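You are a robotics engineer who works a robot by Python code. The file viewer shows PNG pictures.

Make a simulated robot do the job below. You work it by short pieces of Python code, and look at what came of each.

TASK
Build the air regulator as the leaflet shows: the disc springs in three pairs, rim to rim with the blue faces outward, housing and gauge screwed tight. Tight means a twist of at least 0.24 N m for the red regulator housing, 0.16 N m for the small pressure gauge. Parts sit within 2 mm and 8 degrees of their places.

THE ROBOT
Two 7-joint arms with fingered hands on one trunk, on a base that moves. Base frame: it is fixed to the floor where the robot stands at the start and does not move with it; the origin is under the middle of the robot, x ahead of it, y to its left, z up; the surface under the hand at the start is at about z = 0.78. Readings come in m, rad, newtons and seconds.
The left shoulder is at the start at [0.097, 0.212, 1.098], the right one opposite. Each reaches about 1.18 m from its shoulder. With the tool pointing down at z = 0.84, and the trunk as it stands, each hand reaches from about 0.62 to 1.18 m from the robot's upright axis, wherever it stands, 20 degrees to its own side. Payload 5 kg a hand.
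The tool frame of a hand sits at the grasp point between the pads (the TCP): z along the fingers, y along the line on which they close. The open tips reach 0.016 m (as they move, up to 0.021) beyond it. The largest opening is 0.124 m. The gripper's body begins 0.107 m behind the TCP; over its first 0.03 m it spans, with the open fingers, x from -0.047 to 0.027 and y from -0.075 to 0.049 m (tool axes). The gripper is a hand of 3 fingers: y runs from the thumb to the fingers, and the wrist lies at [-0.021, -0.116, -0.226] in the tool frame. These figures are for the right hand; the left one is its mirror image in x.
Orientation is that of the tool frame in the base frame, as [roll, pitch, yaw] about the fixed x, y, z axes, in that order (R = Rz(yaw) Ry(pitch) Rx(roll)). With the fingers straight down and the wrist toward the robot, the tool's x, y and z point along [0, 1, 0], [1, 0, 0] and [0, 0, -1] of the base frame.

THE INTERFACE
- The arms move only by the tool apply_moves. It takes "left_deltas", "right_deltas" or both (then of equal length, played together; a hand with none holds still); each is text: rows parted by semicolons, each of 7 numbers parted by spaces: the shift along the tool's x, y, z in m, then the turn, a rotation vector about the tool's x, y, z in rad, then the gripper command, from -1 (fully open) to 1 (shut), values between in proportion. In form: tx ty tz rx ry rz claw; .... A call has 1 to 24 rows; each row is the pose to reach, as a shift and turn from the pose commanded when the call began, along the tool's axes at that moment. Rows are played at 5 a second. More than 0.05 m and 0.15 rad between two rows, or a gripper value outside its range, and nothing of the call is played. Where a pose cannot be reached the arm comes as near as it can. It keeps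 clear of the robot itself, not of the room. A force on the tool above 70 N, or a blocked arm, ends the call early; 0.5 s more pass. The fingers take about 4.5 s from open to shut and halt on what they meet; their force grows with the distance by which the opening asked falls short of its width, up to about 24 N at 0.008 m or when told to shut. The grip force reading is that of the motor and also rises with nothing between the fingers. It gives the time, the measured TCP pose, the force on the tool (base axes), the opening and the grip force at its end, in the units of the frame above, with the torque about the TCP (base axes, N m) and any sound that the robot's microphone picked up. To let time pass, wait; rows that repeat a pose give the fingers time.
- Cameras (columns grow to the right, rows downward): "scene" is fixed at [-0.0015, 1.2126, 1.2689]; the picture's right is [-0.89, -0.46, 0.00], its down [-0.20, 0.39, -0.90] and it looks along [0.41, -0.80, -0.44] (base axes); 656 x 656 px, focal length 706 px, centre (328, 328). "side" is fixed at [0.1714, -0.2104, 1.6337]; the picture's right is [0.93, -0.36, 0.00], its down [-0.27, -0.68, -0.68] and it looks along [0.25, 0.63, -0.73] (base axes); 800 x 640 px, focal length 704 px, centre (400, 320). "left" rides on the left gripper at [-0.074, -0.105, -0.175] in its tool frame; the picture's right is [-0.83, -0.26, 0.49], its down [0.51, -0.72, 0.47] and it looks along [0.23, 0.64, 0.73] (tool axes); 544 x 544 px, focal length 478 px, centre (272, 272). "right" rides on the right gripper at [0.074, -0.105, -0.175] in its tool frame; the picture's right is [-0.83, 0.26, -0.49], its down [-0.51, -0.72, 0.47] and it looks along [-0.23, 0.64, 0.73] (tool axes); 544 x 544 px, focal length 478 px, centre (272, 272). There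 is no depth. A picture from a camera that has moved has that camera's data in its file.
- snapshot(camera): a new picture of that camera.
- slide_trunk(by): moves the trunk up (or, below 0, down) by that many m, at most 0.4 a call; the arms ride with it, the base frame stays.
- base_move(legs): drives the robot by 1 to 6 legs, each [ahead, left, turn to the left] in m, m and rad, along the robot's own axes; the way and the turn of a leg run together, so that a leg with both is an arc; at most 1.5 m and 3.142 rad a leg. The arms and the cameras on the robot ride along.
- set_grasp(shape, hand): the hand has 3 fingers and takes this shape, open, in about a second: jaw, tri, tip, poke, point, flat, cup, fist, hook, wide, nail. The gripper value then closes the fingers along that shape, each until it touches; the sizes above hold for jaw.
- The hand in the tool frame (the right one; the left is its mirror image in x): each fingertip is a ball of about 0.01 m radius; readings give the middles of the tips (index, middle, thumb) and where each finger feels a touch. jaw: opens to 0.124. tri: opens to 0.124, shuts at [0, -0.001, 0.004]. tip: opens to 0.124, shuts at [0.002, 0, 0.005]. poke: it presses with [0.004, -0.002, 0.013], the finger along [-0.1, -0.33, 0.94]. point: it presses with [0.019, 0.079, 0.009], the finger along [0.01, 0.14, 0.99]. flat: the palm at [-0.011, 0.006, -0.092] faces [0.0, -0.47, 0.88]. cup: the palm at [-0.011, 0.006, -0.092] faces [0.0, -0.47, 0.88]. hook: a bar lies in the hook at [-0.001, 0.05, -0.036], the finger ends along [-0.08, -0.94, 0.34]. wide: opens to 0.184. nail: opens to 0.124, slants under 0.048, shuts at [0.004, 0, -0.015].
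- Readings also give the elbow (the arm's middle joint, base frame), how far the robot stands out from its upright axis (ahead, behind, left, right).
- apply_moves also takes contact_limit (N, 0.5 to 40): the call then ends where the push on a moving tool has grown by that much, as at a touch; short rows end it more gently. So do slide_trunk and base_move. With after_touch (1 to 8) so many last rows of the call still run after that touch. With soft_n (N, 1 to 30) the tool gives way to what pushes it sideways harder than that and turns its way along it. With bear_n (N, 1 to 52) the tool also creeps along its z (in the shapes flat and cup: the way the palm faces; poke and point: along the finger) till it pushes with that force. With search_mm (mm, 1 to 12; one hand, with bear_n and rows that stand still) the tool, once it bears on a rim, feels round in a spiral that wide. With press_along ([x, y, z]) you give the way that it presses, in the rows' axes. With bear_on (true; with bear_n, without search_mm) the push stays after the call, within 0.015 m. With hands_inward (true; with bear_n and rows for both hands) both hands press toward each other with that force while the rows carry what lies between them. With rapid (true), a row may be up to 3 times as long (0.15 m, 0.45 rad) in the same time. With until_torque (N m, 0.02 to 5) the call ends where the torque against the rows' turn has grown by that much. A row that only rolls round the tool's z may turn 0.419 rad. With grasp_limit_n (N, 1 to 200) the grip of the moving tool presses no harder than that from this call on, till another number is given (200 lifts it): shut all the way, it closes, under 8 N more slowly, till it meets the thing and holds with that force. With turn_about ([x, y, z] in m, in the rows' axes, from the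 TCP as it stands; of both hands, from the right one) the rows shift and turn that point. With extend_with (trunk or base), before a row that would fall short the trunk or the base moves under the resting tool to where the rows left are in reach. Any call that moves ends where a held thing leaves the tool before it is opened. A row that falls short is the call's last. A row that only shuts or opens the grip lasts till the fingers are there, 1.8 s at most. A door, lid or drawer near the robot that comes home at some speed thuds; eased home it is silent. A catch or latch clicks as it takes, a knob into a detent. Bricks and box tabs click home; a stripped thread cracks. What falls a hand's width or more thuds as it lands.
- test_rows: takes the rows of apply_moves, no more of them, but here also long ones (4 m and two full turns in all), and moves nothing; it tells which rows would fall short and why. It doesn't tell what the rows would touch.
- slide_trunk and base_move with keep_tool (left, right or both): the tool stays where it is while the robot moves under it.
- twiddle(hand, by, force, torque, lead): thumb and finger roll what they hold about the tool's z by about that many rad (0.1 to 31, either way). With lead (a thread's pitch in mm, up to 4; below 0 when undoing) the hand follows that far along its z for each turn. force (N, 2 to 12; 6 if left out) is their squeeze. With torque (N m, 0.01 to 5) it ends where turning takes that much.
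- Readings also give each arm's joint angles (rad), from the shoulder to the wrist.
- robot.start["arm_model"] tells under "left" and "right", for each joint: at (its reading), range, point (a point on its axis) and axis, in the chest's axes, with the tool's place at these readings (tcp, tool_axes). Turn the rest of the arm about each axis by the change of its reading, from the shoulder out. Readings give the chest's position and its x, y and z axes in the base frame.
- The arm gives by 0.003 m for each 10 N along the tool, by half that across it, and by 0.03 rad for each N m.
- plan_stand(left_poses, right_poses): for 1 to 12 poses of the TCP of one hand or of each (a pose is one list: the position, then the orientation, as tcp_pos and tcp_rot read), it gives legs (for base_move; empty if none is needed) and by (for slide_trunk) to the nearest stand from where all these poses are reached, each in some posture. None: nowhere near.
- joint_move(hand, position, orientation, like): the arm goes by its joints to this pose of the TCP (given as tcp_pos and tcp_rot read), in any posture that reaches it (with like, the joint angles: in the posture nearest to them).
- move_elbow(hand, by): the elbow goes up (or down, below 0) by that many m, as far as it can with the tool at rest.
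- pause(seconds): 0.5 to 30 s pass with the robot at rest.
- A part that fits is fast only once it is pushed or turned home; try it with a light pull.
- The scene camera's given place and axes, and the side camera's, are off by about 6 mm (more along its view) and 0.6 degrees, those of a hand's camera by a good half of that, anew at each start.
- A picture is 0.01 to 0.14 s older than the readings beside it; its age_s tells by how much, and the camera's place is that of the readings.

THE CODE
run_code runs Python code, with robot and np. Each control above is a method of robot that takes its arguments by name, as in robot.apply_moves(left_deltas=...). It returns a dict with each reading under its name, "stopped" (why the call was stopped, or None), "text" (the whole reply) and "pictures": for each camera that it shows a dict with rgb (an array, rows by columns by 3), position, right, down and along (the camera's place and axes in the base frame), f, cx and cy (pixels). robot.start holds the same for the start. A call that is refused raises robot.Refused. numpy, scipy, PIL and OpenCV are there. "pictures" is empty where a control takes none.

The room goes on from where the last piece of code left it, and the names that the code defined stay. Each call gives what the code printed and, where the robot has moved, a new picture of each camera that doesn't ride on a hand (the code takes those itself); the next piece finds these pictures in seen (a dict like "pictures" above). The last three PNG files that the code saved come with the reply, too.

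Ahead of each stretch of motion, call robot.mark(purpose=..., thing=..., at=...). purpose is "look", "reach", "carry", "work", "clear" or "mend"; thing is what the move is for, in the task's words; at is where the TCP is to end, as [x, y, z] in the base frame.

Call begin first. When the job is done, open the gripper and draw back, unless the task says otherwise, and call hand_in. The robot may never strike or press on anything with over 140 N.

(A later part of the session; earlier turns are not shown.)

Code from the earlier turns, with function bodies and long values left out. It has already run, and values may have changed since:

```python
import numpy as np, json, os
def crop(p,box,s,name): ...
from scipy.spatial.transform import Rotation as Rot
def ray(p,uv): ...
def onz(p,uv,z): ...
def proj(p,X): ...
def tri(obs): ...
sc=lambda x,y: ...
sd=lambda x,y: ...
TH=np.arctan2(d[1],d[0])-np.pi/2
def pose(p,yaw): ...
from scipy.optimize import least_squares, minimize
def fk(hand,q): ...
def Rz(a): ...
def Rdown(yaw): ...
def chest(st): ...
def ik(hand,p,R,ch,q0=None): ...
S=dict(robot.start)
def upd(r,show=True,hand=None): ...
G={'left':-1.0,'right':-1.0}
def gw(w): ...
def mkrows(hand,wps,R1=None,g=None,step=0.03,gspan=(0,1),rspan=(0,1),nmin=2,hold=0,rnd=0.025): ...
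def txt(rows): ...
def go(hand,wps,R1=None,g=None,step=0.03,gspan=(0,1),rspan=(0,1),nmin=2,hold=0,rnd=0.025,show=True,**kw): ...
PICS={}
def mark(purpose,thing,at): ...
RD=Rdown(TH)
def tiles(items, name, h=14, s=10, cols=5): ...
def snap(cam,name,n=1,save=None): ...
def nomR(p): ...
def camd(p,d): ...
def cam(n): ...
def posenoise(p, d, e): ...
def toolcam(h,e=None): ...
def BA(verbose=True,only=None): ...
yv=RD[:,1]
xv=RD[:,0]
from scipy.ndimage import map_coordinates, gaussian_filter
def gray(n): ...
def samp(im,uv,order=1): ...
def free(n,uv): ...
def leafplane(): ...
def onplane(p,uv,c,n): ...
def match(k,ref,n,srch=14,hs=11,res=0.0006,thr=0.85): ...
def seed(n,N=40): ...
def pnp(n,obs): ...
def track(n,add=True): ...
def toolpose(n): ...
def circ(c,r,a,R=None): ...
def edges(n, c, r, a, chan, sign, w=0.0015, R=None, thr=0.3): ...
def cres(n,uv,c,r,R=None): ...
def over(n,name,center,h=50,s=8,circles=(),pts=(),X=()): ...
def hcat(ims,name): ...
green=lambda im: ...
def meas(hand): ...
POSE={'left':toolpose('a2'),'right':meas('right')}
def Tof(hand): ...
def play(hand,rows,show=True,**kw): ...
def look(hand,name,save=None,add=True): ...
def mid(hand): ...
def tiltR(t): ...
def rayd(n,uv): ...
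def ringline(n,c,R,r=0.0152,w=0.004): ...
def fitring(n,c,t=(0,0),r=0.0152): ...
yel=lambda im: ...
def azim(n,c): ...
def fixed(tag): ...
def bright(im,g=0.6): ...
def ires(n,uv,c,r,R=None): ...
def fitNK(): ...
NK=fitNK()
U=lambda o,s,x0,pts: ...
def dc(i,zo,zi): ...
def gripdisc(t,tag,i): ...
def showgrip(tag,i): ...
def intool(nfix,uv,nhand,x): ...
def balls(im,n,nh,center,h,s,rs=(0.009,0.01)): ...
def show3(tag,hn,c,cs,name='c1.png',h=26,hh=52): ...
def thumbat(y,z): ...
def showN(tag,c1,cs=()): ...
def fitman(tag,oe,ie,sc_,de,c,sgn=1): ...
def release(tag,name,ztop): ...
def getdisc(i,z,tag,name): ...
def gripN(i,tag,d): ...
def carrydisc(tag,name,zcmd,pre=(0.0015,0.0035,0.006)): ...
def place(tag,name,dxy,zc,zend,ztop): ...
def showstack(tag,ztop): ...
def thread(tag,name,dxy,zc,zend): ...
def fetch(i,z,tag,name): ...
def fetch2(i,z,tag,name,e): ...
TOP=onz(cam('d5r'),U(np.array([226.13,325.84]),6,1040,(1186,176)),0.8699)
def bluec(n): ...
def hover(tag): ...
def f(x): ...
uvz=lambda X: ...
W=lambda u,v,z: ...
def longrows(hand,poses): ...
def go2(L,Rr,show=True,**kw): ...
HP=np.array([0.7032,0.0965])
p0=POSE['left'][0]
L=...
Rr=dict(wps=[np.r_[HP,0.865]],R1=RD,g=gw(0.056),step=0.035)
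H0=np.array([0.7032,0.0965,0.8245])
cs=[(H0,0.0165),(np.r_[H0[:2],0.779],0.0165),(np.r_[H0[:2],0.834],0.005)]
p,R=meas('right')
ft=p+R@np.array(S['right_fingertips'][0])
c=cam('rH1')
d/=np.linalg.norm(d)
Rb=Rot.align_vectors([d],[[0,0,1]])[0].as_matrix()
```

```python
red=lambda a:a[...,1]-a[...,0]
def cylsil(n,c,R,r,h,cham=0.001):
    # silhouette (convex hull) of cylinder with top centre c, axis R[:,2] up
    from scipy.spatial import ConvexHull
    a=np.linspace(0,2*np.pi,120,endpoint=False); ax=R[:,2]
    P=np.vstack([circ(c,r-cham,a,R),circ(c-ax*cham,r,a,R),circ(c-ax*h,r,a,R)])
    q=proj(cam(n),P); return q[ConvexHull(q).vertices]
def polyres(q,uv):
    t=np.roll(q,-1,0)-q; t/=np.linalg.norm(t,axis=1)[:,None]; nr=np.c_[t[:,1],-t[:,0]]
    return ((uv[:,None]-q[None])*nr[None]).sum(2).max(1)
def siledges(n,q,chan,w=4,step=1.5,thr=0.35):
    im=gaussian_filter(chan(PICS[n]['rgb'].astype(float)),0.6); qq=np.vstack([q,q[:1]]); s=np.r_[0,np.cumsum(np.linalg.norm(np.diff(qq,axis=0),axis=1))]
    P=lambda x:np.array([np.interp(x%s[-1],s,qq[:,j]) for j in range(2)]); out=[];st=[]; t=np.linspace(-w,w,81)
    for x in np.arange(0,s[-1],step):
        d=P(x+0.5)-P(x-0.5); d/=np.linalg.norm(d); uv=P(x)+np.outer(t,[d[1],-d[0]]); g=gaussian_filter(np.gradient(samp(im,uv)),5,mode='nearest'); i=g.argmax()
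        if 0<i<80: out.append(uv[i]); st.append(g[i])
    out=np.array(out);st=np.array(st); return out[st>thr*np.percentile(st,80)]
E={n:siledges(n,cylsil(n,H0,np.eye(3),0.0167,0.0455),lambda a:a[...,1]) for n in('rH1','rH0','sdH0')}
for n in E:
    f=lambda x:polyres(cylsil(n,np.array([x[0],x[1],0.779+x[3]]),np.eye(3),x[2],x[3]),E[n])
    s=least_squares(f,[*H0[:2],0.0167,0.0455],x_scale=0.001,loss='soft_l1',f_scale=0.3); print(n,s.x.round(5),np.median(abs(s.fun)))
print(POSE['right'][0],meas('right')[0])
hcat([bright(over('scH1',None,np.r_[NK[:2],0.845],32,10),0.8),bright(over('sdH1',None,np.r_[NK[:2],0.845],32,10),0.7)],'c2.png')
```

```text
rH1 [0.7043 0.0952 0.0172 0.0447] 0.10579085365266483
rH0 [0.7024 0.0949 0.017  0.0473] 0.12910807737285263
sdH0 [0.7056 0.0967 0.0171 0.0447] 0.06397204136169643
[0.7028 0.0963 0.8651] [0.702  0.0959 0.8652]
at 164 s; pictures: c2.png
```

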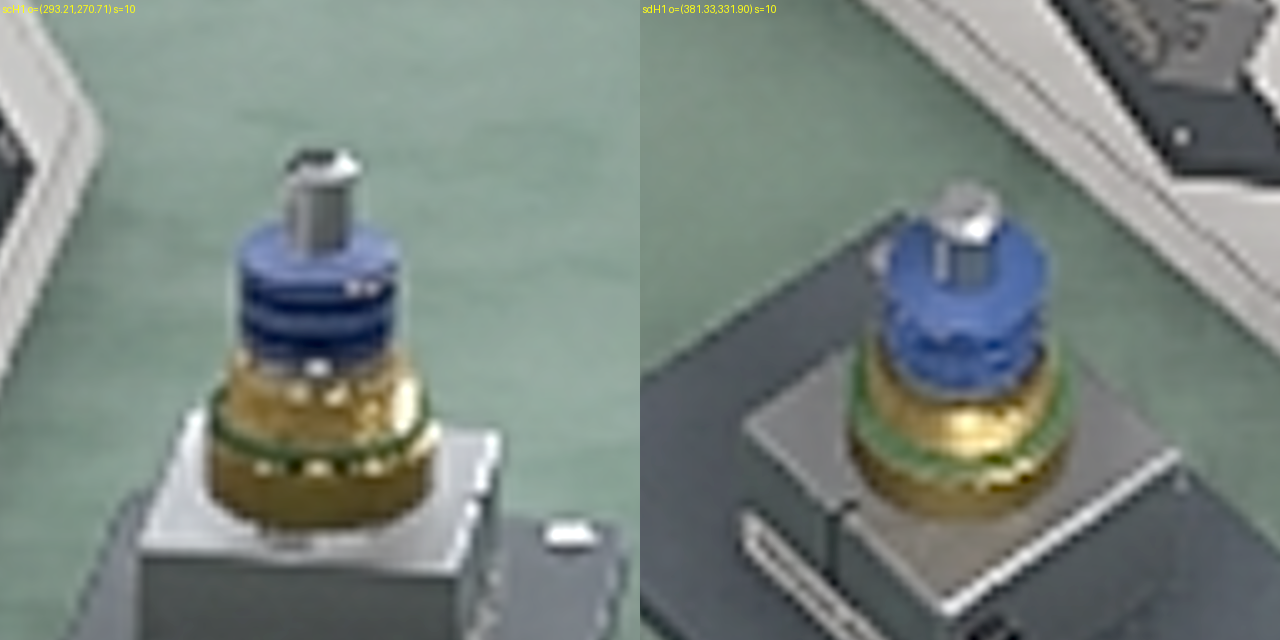

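```python
HP=np.array([0.705,0.0959]); RH=RD@Rot.from_rotvec([-0.035,0,0]).as_matrix()
tg=np.r_[HP,0.8172]+xv*0.0006+yv*0.0008
mark('reach','red regulator housing',tg)
r=go('right',[tg],R1=RH,g=gw(0.043),step=0.012,gspan=(0.4,1))
snap('right','rH2'); 
H0=np.r_[HP,0.8237]; cs=[(H0,0.0171),(np.r_[H0[:2],0.779],0.0171),(np.r_[H0[:2],0.834],0.005)]
p,R=meas('right'); fts=[p+R@np.array(f) for f in S['right_fingertips']]
bright(over('rH2',None,H0-[0,0,0.015],90,5,cs,X=[fts[0],fts[2],(fts[0]+fts[2])/2]),0.6).save('c1.png')
n='rH2'; E[n]=siledges(n,cylsil(n,H0,np.eye(3),0.0171,0.0447),lambda a:a[...,1],w=6)
f=lambda x:polyres(cylsil(n,np.array([x[0],x[1],0.8237]),np.eye(3),0.0171,0.0447),E[n])
s=least_squares(f,H0[:2],x_scale=0.001,loss='cauchy',f_scale=0.3); print(n,s.x.round(5),np.median(abs(s.fun)),'mid',(fts[0]+fts[2])/2, RD.T@(np.r_[s.x,0.8237]-(fts[0]+fts[2])/2))
```

```text
clock: 166.0
right_tcp_pos: [0.7059, 0.0949, 0.8186]
right_tcp_rot: [3.108, -0.006, 1.892]
right_ft_force: [-0.3, 0.6, 0.3]
right_moment: [-0.02, -0.04, 0.0]
right_gripper_width: 0.0403
right_gripper_force: 0.1
right_shape: tip
right_fingertips: [[0.0015, 0.0305, 0.0053], [-0.0131, -0.0045, -0.0573], [0.0003, -0.0309, 0.0042]]
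right_joint angles: [1.782, 0.578, -1.098, 1.607, 0.702, -1.377, 0.897]
right_elbow: [0.4192, -0.3607, 0.9467]
right joints allow a turn about the tool's z of: [2.443, -2.793]
pred [0.7056 0.0967 0.8172] stopped None
rH2 [0.7031 0.0953] 0.34863164770705324 mid [0.7056 0.0958 0.8139] [ 0.0003 -0.0025 -0.0098]
at 166 s; pictures: scene, side, c1.png
```

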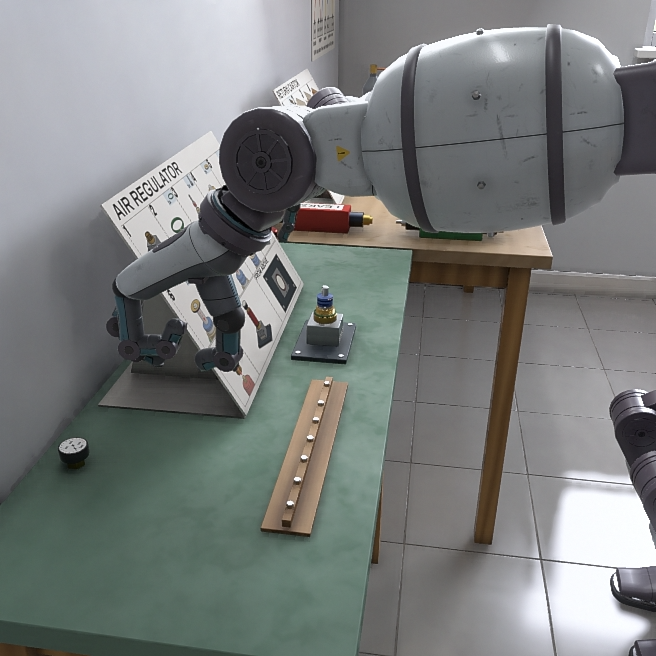

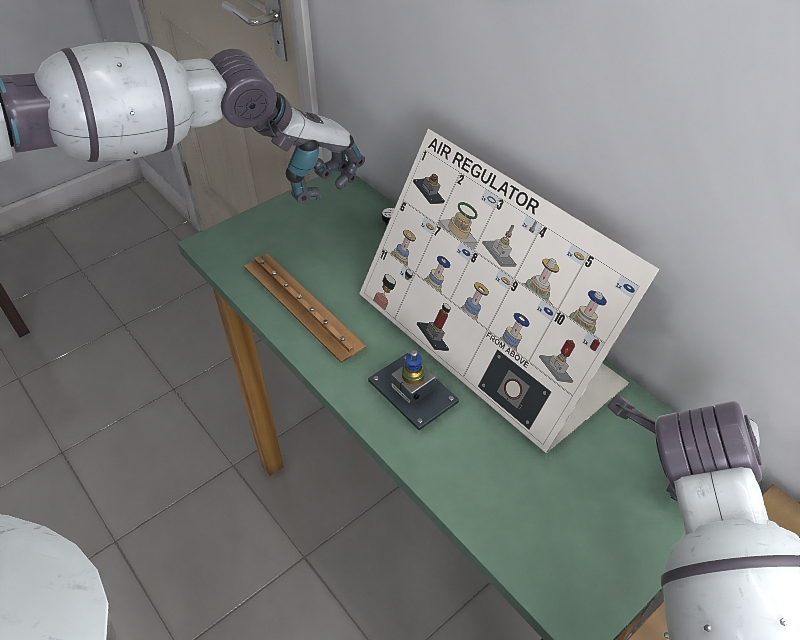

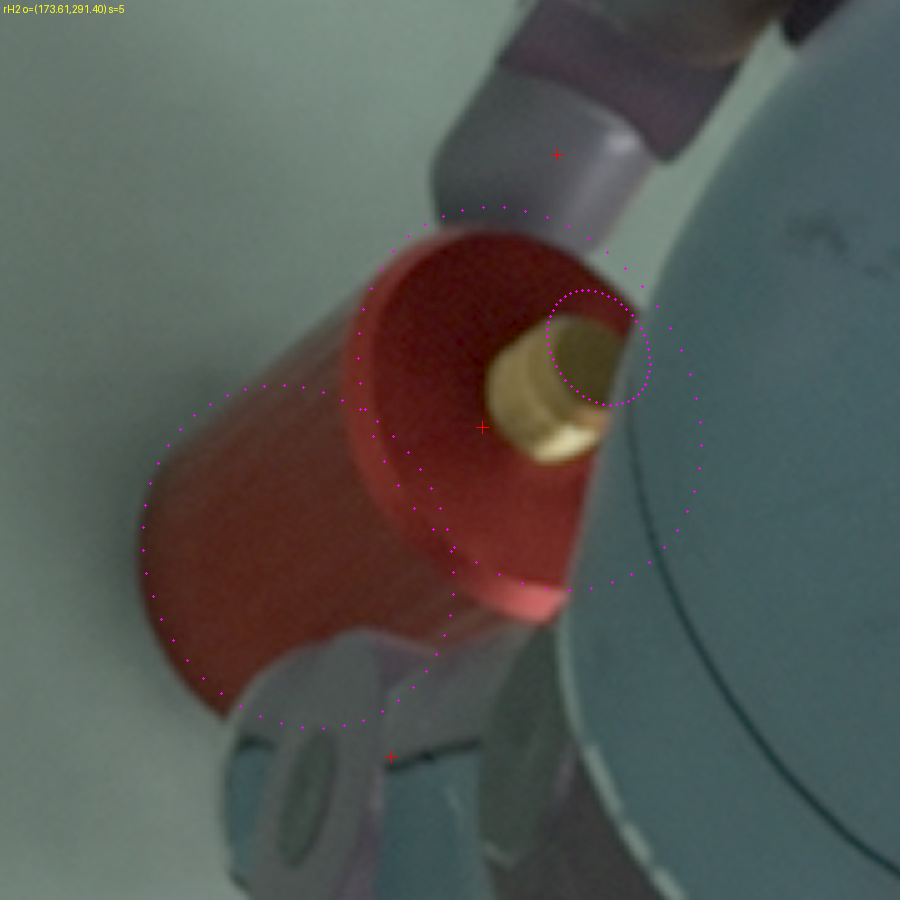

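```python
rows=[[0,-0.0018,0.0005,0,0,0,gw(0.039)],[0,-0.0018,0.0005,0,0,0,1],[0,-0.0018,0.0005,0,0,0,1]]
r=play('right',rows,grasp_limit_n=10)
snap('right','rH3')
p,R=meas('right'); fts=[p+R@np.array(f) for f in S['right_fingertips']]
bright(over('rH3',None,H0-[0,0,0.015],90,5,cs,X=[fts[0],fts[2],(fts[0]+fts[2])/2]),0.6).save('c1.png')
```

```text
clock: 167.8
right_tcp_pos: [0.7046, 0.095, 0.8169]
right_tcp_rot: [3.108, -0.006, 1.892]
right_ft_force: [-0.4, -0.9, -0.4]
right_mean force: [-0.03, 0.26, -0.02]
right_moment: [0.0, 0.02, 0.02]
right_gripper_width: 0.0305
right_gripper_force: 9.6
right_shape: tip
right_fingertips: [[0.0019, 0.0234, 0.0048], [-0.0131, -0.0041, -0.0669], [0.0004, -0.0252, 0.0026]]
right_touch: [[0.0018, 0.0177, 0.0048], -, [0.0009, -0.0153, 0.0037]]
right_joint angles: [1.785, 0.585, -1.11, 1.613, 0.705, -1.37, 0.906]
right_elbow: [0.4163, -0.3628, 0.9502]
right joints allow a turn about the tool's z of: [2.443, -2.793]
pred [0.7039 0.096  0.8168] stopped None
at 168 s; pictures: scene, side, c1.png
```

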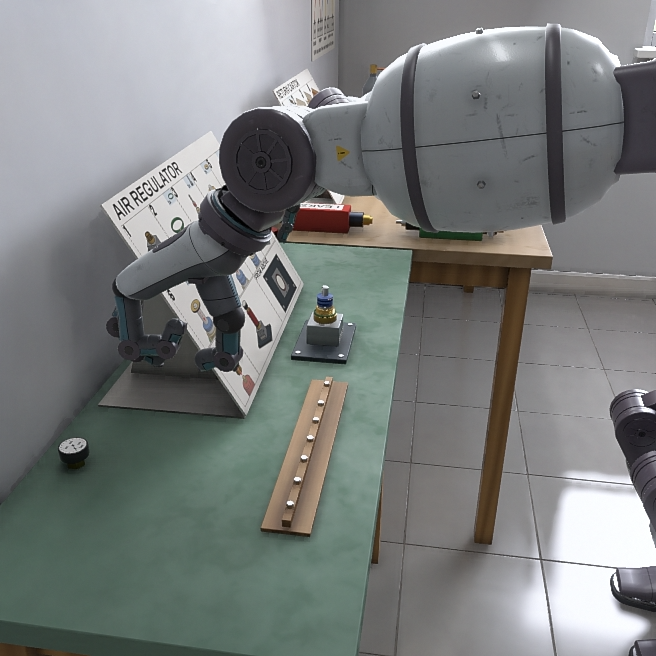

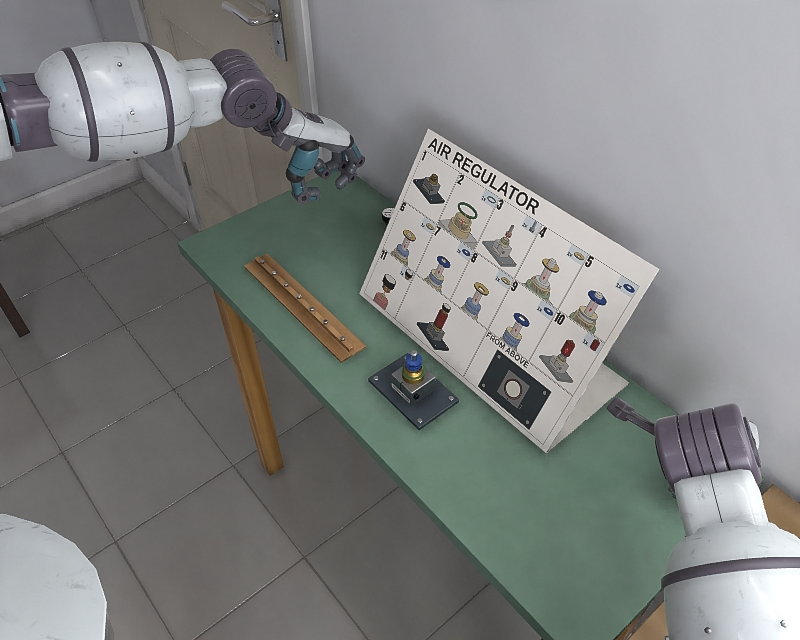

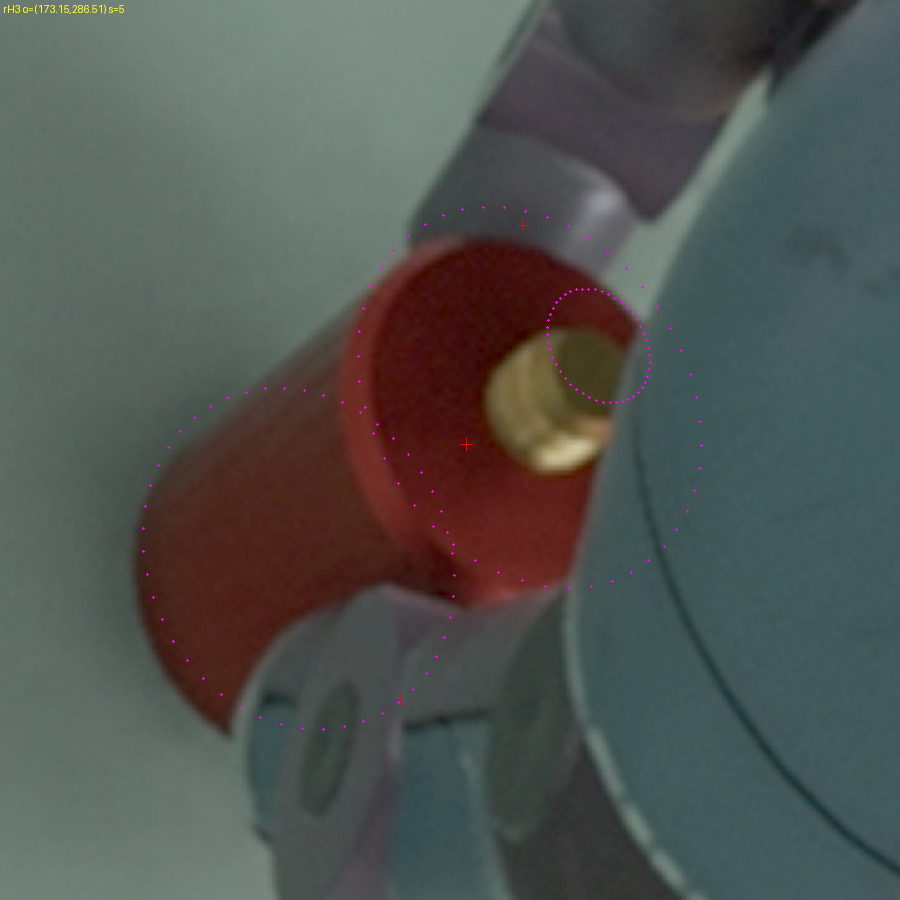

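```python
RN=Rdown(TH+0.3)@Rot.from_rotvec([-0.035,0,0]).as_matrix()
off=np.array([0.0012,-0.001,0.004])
tg=np.r_[NK[:2],0.916]-RN@off
mark('carry','red regulator housing',np.r_[tg[:2],0.876])
p0=POSE['right'][0]
wps=[np.r_[p0[:2],0.88],W(0.555,-0.01,0.925),W(0.527,0.17,0.925),tg]
rows=mkrows('right',wps,R1=RN,step=0.032,rspan=(0.15,0.95),rnd=0.04)
print(len(rows),robot.test_rows(right_deltas=txt(rows))['text'])
r=play('right',rows)
look('right','rH4',save='r.png'); fixed('H4')
show3('H4','rH4',np.r_[NK[:2],0.885],[],h=52,hh=130)
```

```text
21 every row is in reach
right fingertips at the last pose, as now bent (base frame): [[0.446, 0.405, 0.917], [0.43, 0.375, 0.988], [0.407, 0.375, 0.917]]
clock: 172.5
right_tcp_pos: [0.4275, 0.3878, 0.9207]
right_tcp_rot: [3.105, -0.003, 2.188]
right_ft_force: [0.8, -0.5, -1.4]
right_moment: [0.02, -0.05, -0.01]
right_gripper_width: 0.0288
right_gripper_force: 9.7
right_shape: tip
right_fingertips: [[0.001, 0.0254, 0.0052], [-0.0127, -0.0032, -0.071], [0.0009, -0.0236, 0.0032]]
right_touch: [[0.0011, 0.0174, 0.0054], -, [0.0004, -0.0159, 0.0044]]
right_joint angles: [1.948, 0.066, -1.208, 1.674, 0.712, -1.644, 1.086]
right_elbow: [0.4196, -0.1114, 0.994]
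right joints allow a turn about the tool's z of: [2.269, -3.316]
pred [0.4276 0.3899 0.92  ] stopped None
track rH4 41 0.11 [ 0.0002 -0.0002  0.002   0.0083 -0.0013  0.0003]
pose [0.4296 0.391  0.9199] [-0.042   0.0131 -0.3021]
at 173 s; pictures: scene, side, r.png, c1.png
```

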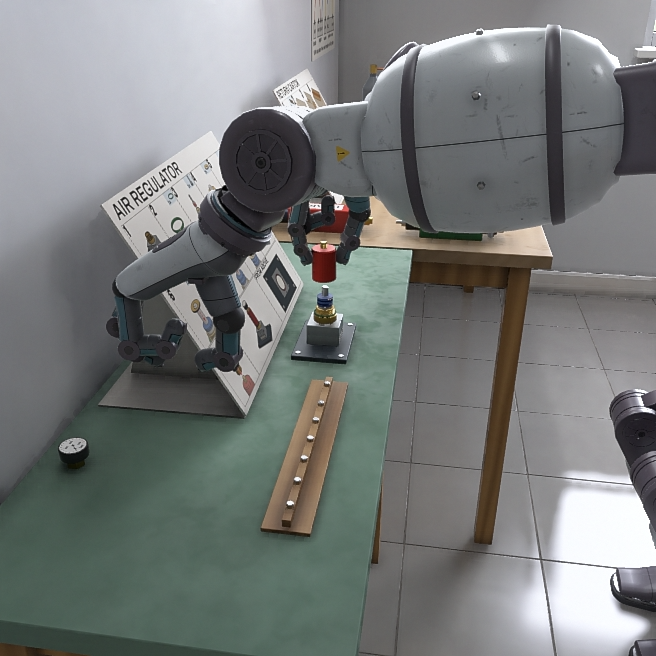

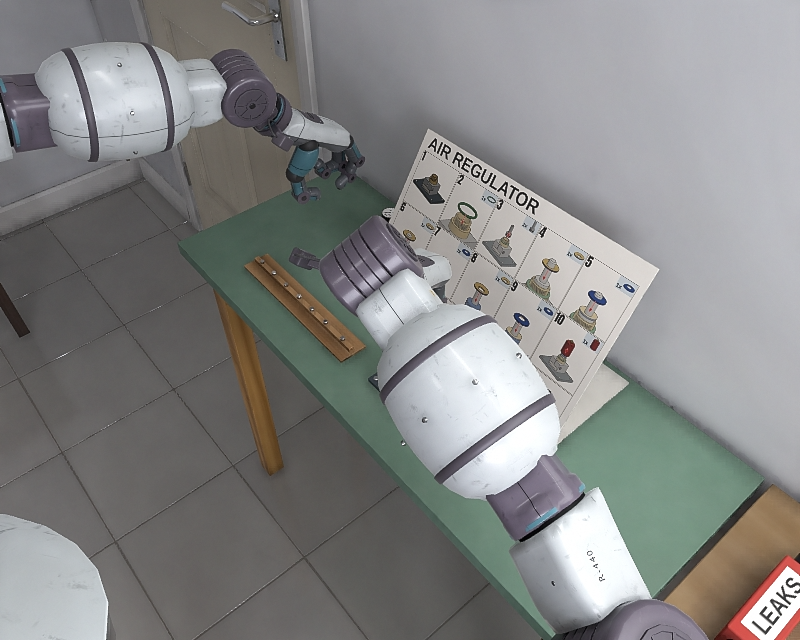

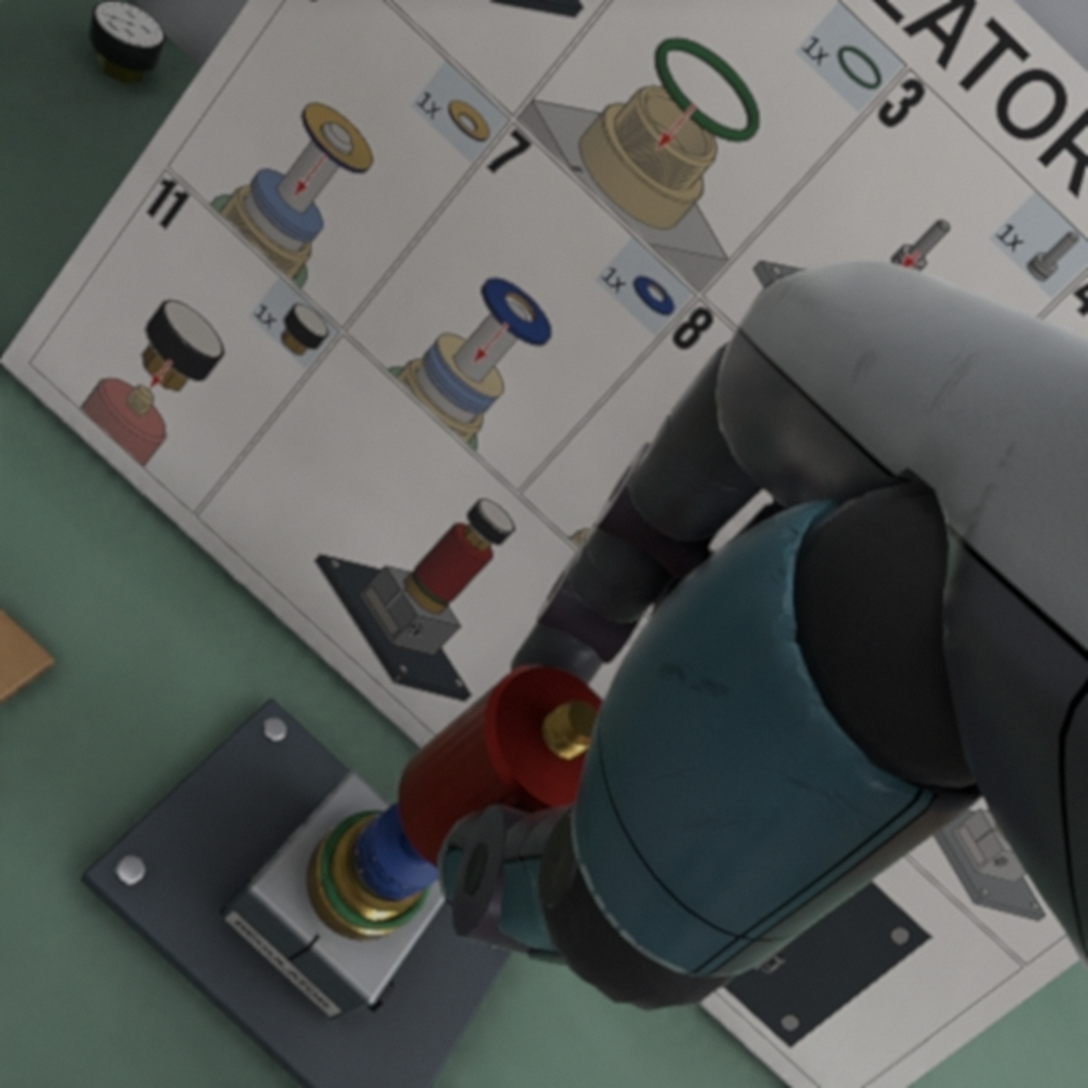

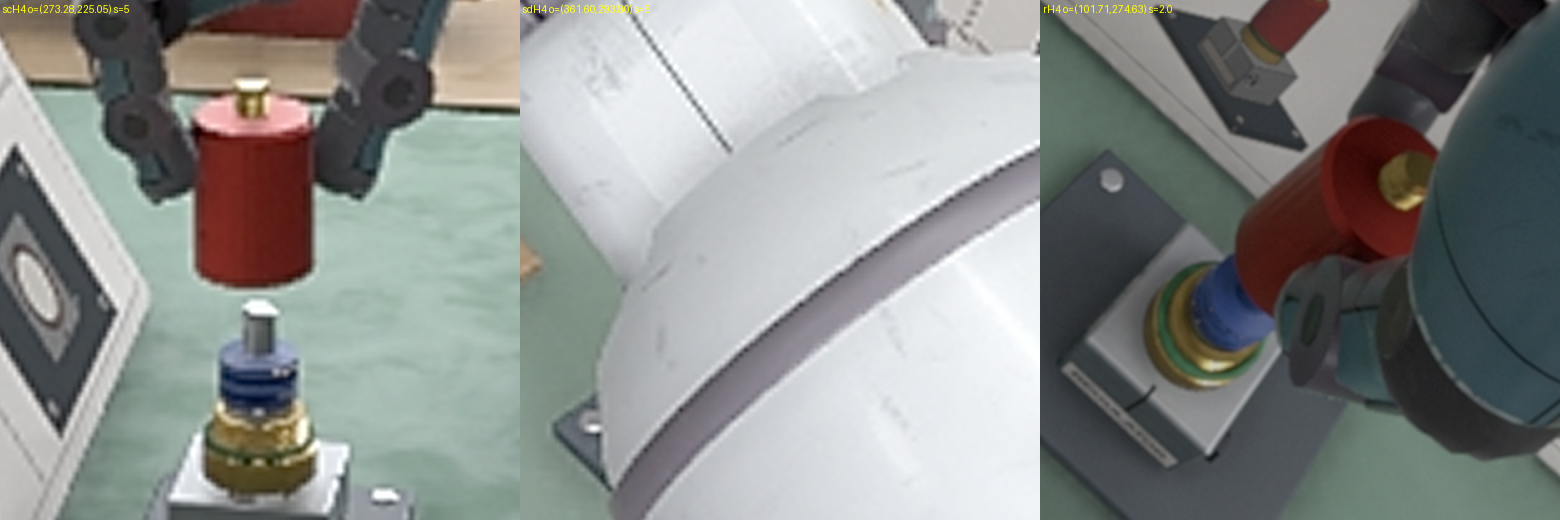

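```python
lum=lambda a:a[...,1]
rr=lambda a:(a[...,1]-a[...,0])
def hres(x,Es,r=0.0171,h=0.0447):
    R=tiltR(x[3:5]); c=x[:3]+R[:,2]*h   # x: bottom centre, tilt
    o=[]
    for kind,n,uv,w in Es:
        if kind=='sil': o.append(w*polyres(cylsil(n,c,R,r,h),uv))
        elif kind=='top': o.append(w*ires(n,uv,c,r-0.001,R))
    return np.concatenate(o)
def hshow(x,ns,name,Es=(),extra=()):
    R=tiltR(x[3:5]); c=x[:3]+R[:,2]*0.0447
    cs=[(c,0.0161,R),(c-R[:,2]*0.001,0.0171,R),(x[:3],0.0171,R),(c+R[:,2]*0.009,0.0045,R)]+list(extra)
    ims=[]
    for n,h in ns:
        pts=[q for k,m,uv,w in Es if m==n for q in uv]
        ims.append(bright(over(n,None,x[:3]+[0,0,0.0],h,800/2/h,cs,pts),0.7))
    hcat(ims,name)
x=np.r_[NK[0]+0.0015,NK[1]+0.001,0.882,0,0]
for it in range(3):
    R=tiltR(x[3:5]); c=x[:3]+R[:,2]*0.0447
    Es=[('sil',n,siledges(n,cylsil(n,c,R,0.0171,0.0447),rr,w=w,thr=0.45),1) for n,w in(('scH4',2.5),('rH4',5))]
    s=least_squares(hres,x,args=(Es,),x_scale=[.001,.001,.001,.02,.02],loss='cauchy',f_scale=0.3); x=s.x
print(x,np.median(abs(s.fun)),'rel NK',x[:2]-NK[:2])
ex=[(np.r_[NK[:2],0.8286],0.0167),(np.r_[NK[:2],0.819],0.0167),(np.r_[NK[:2],0.8389],0.012),(np.r_[TOP[:2],0.854],0.0113)]
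hshow(x,[('scH4',50),('rH4',100)],'c1.png',Es,ex)
```

```text
[ 0.427   0.3908  0.8837 -0.0099  0.0404] 0.25461806291463235 rel NK [0.0008 0.0004]
at 173 s; pictures: c1.png
```

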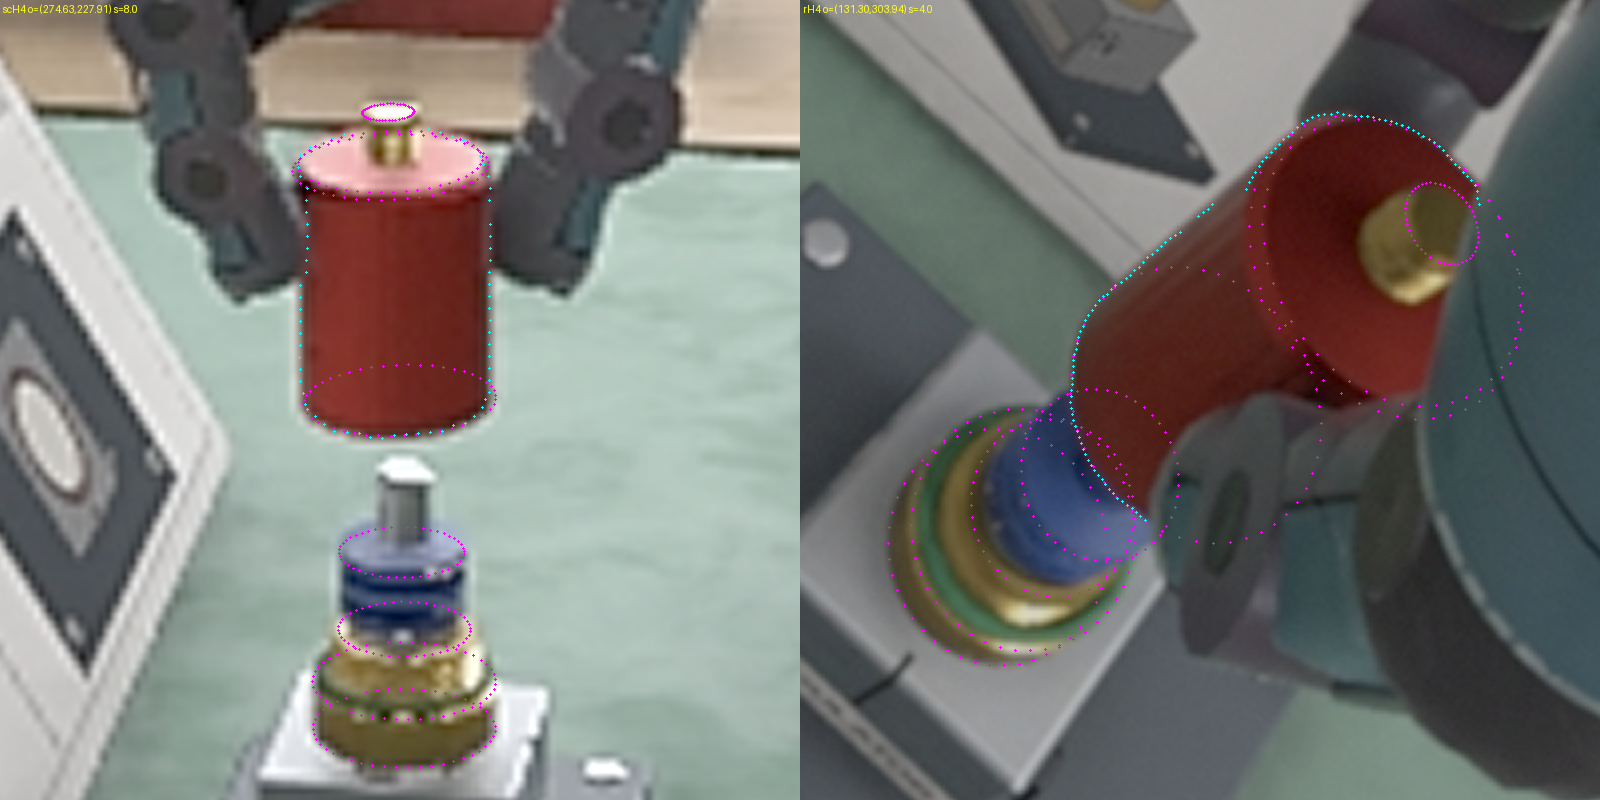

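```python
def hres2(x,Es):
    r,h=x[5],x[6]; R=tiltR(x[3:5]); c=x[:3]+R[:,2]*h; o=[]
    for kind,n,uv,w in Es:
        o.append(w*(polyres(cylsil(n,c,R,r,h,0.0012),uv)-(x[7] if n.startswith('sc') else 0)))
    return np.r_[np.concatenate(o),(r-0.0171)/0.0005*0.3,(h-0.0447)/0.001*0.3,x[7]*0.5]
def hfit(x,sc,rh,zmin=None):
    x=np.r_[x[:5],0.0171,0.0447,0]
    for it in range(3):
        R=tiltR(x[3:5]); c=x[:3]+R[:,2]*x[6]
        e1=siledges(sc,cylsil(sc,c,R,x[5],x[6]),lum,w=2.5,step=0.7,thr=0.5); e1=e1[e1[:,1]>proj(cam(sc),c)[1]+3]
        e2=siledges(rh,cylsil(rh,c,R,x[5],x[6]),lum,w=5,thr=0.3)
        e3=siledges(rh,cylsil(rh,c,R,x[5],x[6]),rr,w=5,thr=0.5)
        Es=[('sil',sc,e1,1),('sil',rh,e2,0.7),('sil',rh,e3,0.7)]
        s=least_squares(hres2,x,args=(Es,),x_scale=[.001,.001,.001,.02,.02,.001,.001,1],loss='cauchy',f_scale=0.3); x=s.x
    print(x,np.median(abs(s.fun)),'rel NK',(x[:2]-NK[:2]).round(5)); return x,Es
x,Es=hfit(x,'scH4','rH4')
hshow(x,[('scH4',50),('rH4',100)],'c1.png',Es,ex)
p,R=POSE['right']; print('in tool',R.T@(x[:3]-p),R.T@tiltR(x[3:5])[:,2])
```

```text
[ 0.4277  0.3911  0.8829 -0.0047  0.0107  0.0171  0.0458 -0.0873] 0.10191835560525345 rel NK [0.0015 0.0007]
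in tool [ 0.0009 -0.0031  0.0369] [ 0.0042  0.0548 -0.9985]
at 173 s; pictures: c1.png
```

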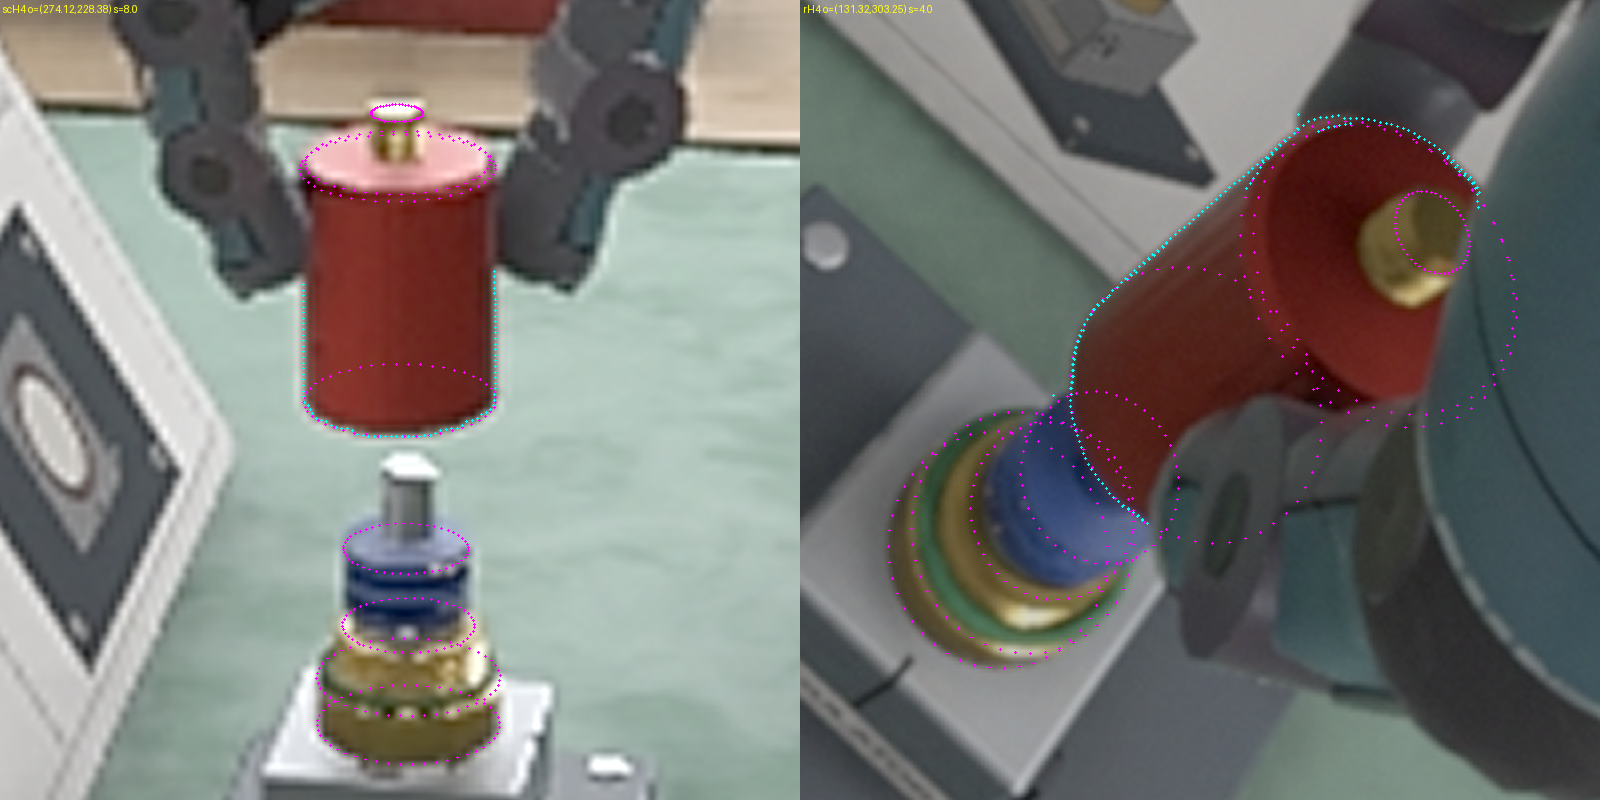

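```python
p,R=POSE['right']; bt=R.T@(x[:3]-p)
R1=tiltR([0.004,-0.010])@R
tg=np.r_[NK[0]+0.0002,NK[1],0.859]-R1@bt
r=go('right',[tg],R1=R1,step=0.008,contact_limit=3)
look('right','rH5'); fixed('H5')
x,Es=hfit(np.r_[NK[0]+0.0002,NK[1],0.859,0,0],'scH5','rH5')
hshow(x,[('scH5',50),('rH5',100)],'c1.png',Es,ex)
p,R=POSE['right']; print('in tool',R.T@(x[:3]-p),R.T@tiltR(x[3:5])[:,2], p+R@bt-np.r_[NK[:2],0])
```

```text
clock: 174.2
right_tcp_pos: [0.4257, 0.3873, 0.8965]
right_tcp_rot: [3.094, -0.003, 2.189]
right_ft_force: [-1.3, -0.1, -0.5]
right_moment: [-0.02, 0.01, 0.02]
right_gripper_width: 0.0288
right_gripper_force: 9.7
right_shape: tip
right_fingertips: [[0.001, 0.0254, 0.0052], [-0.0127, -0.0032, -0.071], [0.0009, -0.0236, 0.0032]]
right_touch: [[0.0008, 0.0182, 0.0046], -, [0.001, -0.0158, 0.0039]]
right_joint angles: [1.916, 0.075, -1.229, 1.688, 0.675, -1.623, 1.098]
right_elbow: [0.4156, -0.1156, 0.9761]
right joints allow a turn about the tool's z of: [2.094, -3.665]
pred [0.4279 0.3902 0.896 ] stopped None
track rH5 41 0.11 [ 0.0009 -0.0009  0.0013  0.009  -0.0025 -0.0008]
pose [0.4277 0.3906 0.896 ] [-0.0513  0.0151 -0.3029]
[ 0.4263  0.3904  0.8589 -0.0006  0.019   0.0176  0.0448 -0.3479] 0.11119328420551249 rel NK [0.0001 0.    ]
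in tool [ 0.0004 -0.0032  0.0369] [-0.0034  0.0685 -0.9976] [-0.0001  0.0005  0.859 ]
at 174 s; pictures: scene, side, c1.png
```

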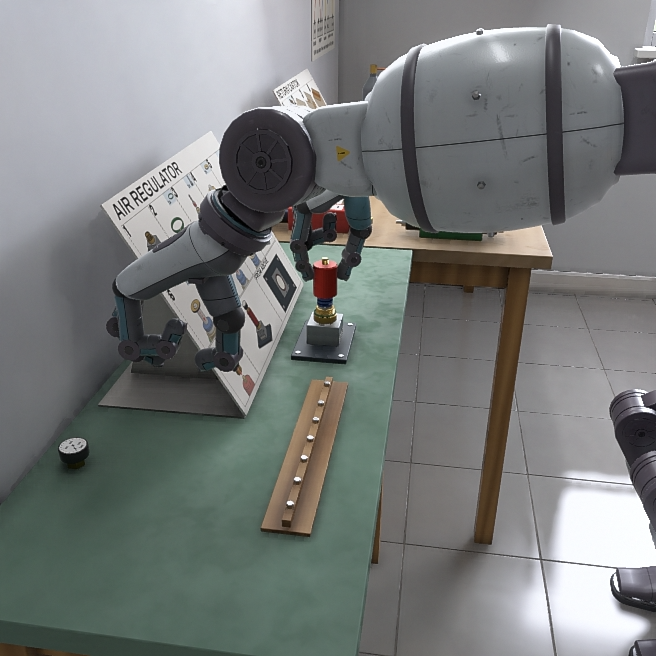

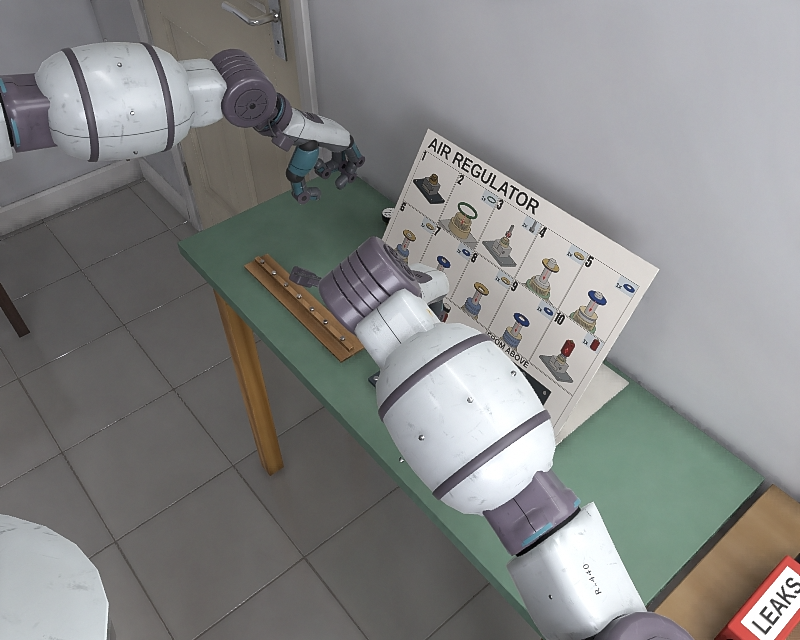

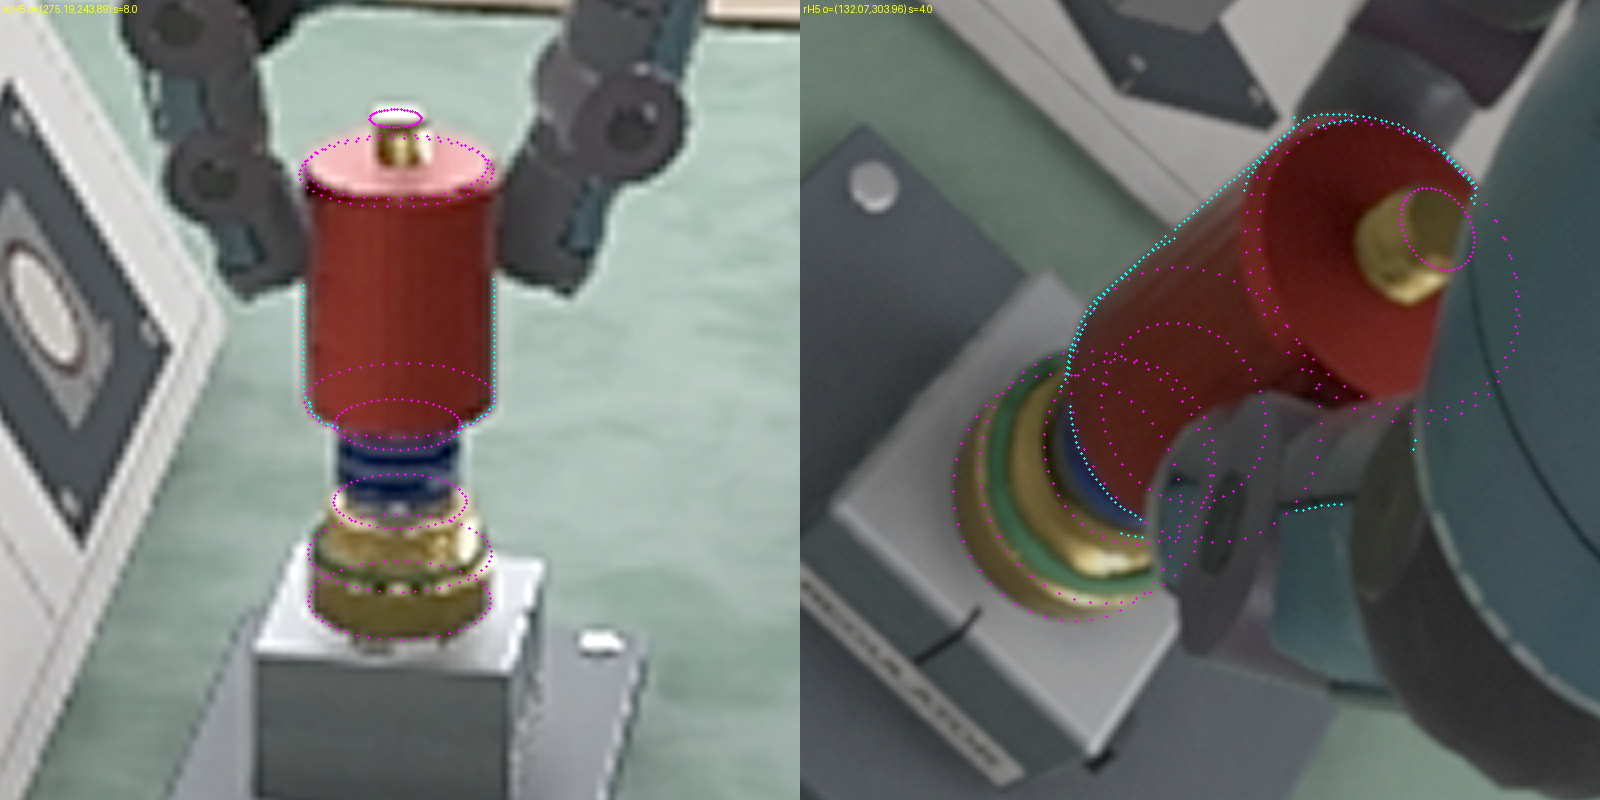

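```python
p,R=POSE['right']; dn=R.T@np.array([0,0,-1.]); sh=R.T@np.array([0,-0.0002,0])
ds=[0.002,0.004,0.006,0.009,0.012,0.015,0.017,0.0185]+list(np.arange(0.0195,0.029,0.001))
r=play('right',[np.r_[dn*d+sh,0,0,0,1] for d in ds],contact_limit=2.5)
look('right','rH6'); fixed('H6')
p,R=POSE['right']; print(p+R@bt-np.r_[NK[:2],0])
x,Es=hfit(np.r_[p+R@bt,0,0],'scH6','rH6')
hshow(x,[('scH6',50),('rH6',100)],'c1.png',(),ex[:2])
```

```text
clock: 177.5
right_tcp_pos: [0.4252, 0.3886, 0.8737]
right_tcp_rot: [3.097, -0.002, 2.189]
right_ft_force: [-0.4, 1.8, -1.6]
right_moment: [-0.02, 0.04, 0.0]
right_gripper_width: 0.0282
right_gripper_force: 10.1
right_shape: tip
right_fingertips: [[0.0022, 0.0251, 0.0051], [-0.0127, -0.0032, -0.071], [-0.0001, -0.023, 0.0034]]
right_touch: [[0.0013, 0.0186, 0.0055], -, [0.0002, -0.0158, 0.0041]]
right_joint angles: [1.894, 0.084, -1.255, 1.688, 0.654, -1.595, 1.108]
right_elbow: [0.4165, -0.1188, 0.9691]
right joints allow a turn about the tool's z of: [2.094, -3.665]
stopped in row 14 (right hand): the force on the tool changed by as much as was asked; the commanded pose now lies on the row's line, as far along as the tool got
pred [0.4277 0.3904 0.8675] stopped stopped in row 14 (right hand): the force on the tool changed by as much as was asked; the commanded pose now lies on the row's line, as far along as the tool got
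track rH6 39 0.11 [-0.0001 -0.0002  0.0014  0.0093 -0.003   0.0007]
pose [0.4279 0.3906 0.8731] [-0.0492  0.0152 -0.3038]
[0.     0.0005 0.8361]
[ 0.4262  0.3904  0.8362 -0.0029  0.0166  0.0172  0.0445 -0.0243] 0.10393303401569956 rel NK [0. 0.]
at 178 s; pictures: scene, side, c1.png
```

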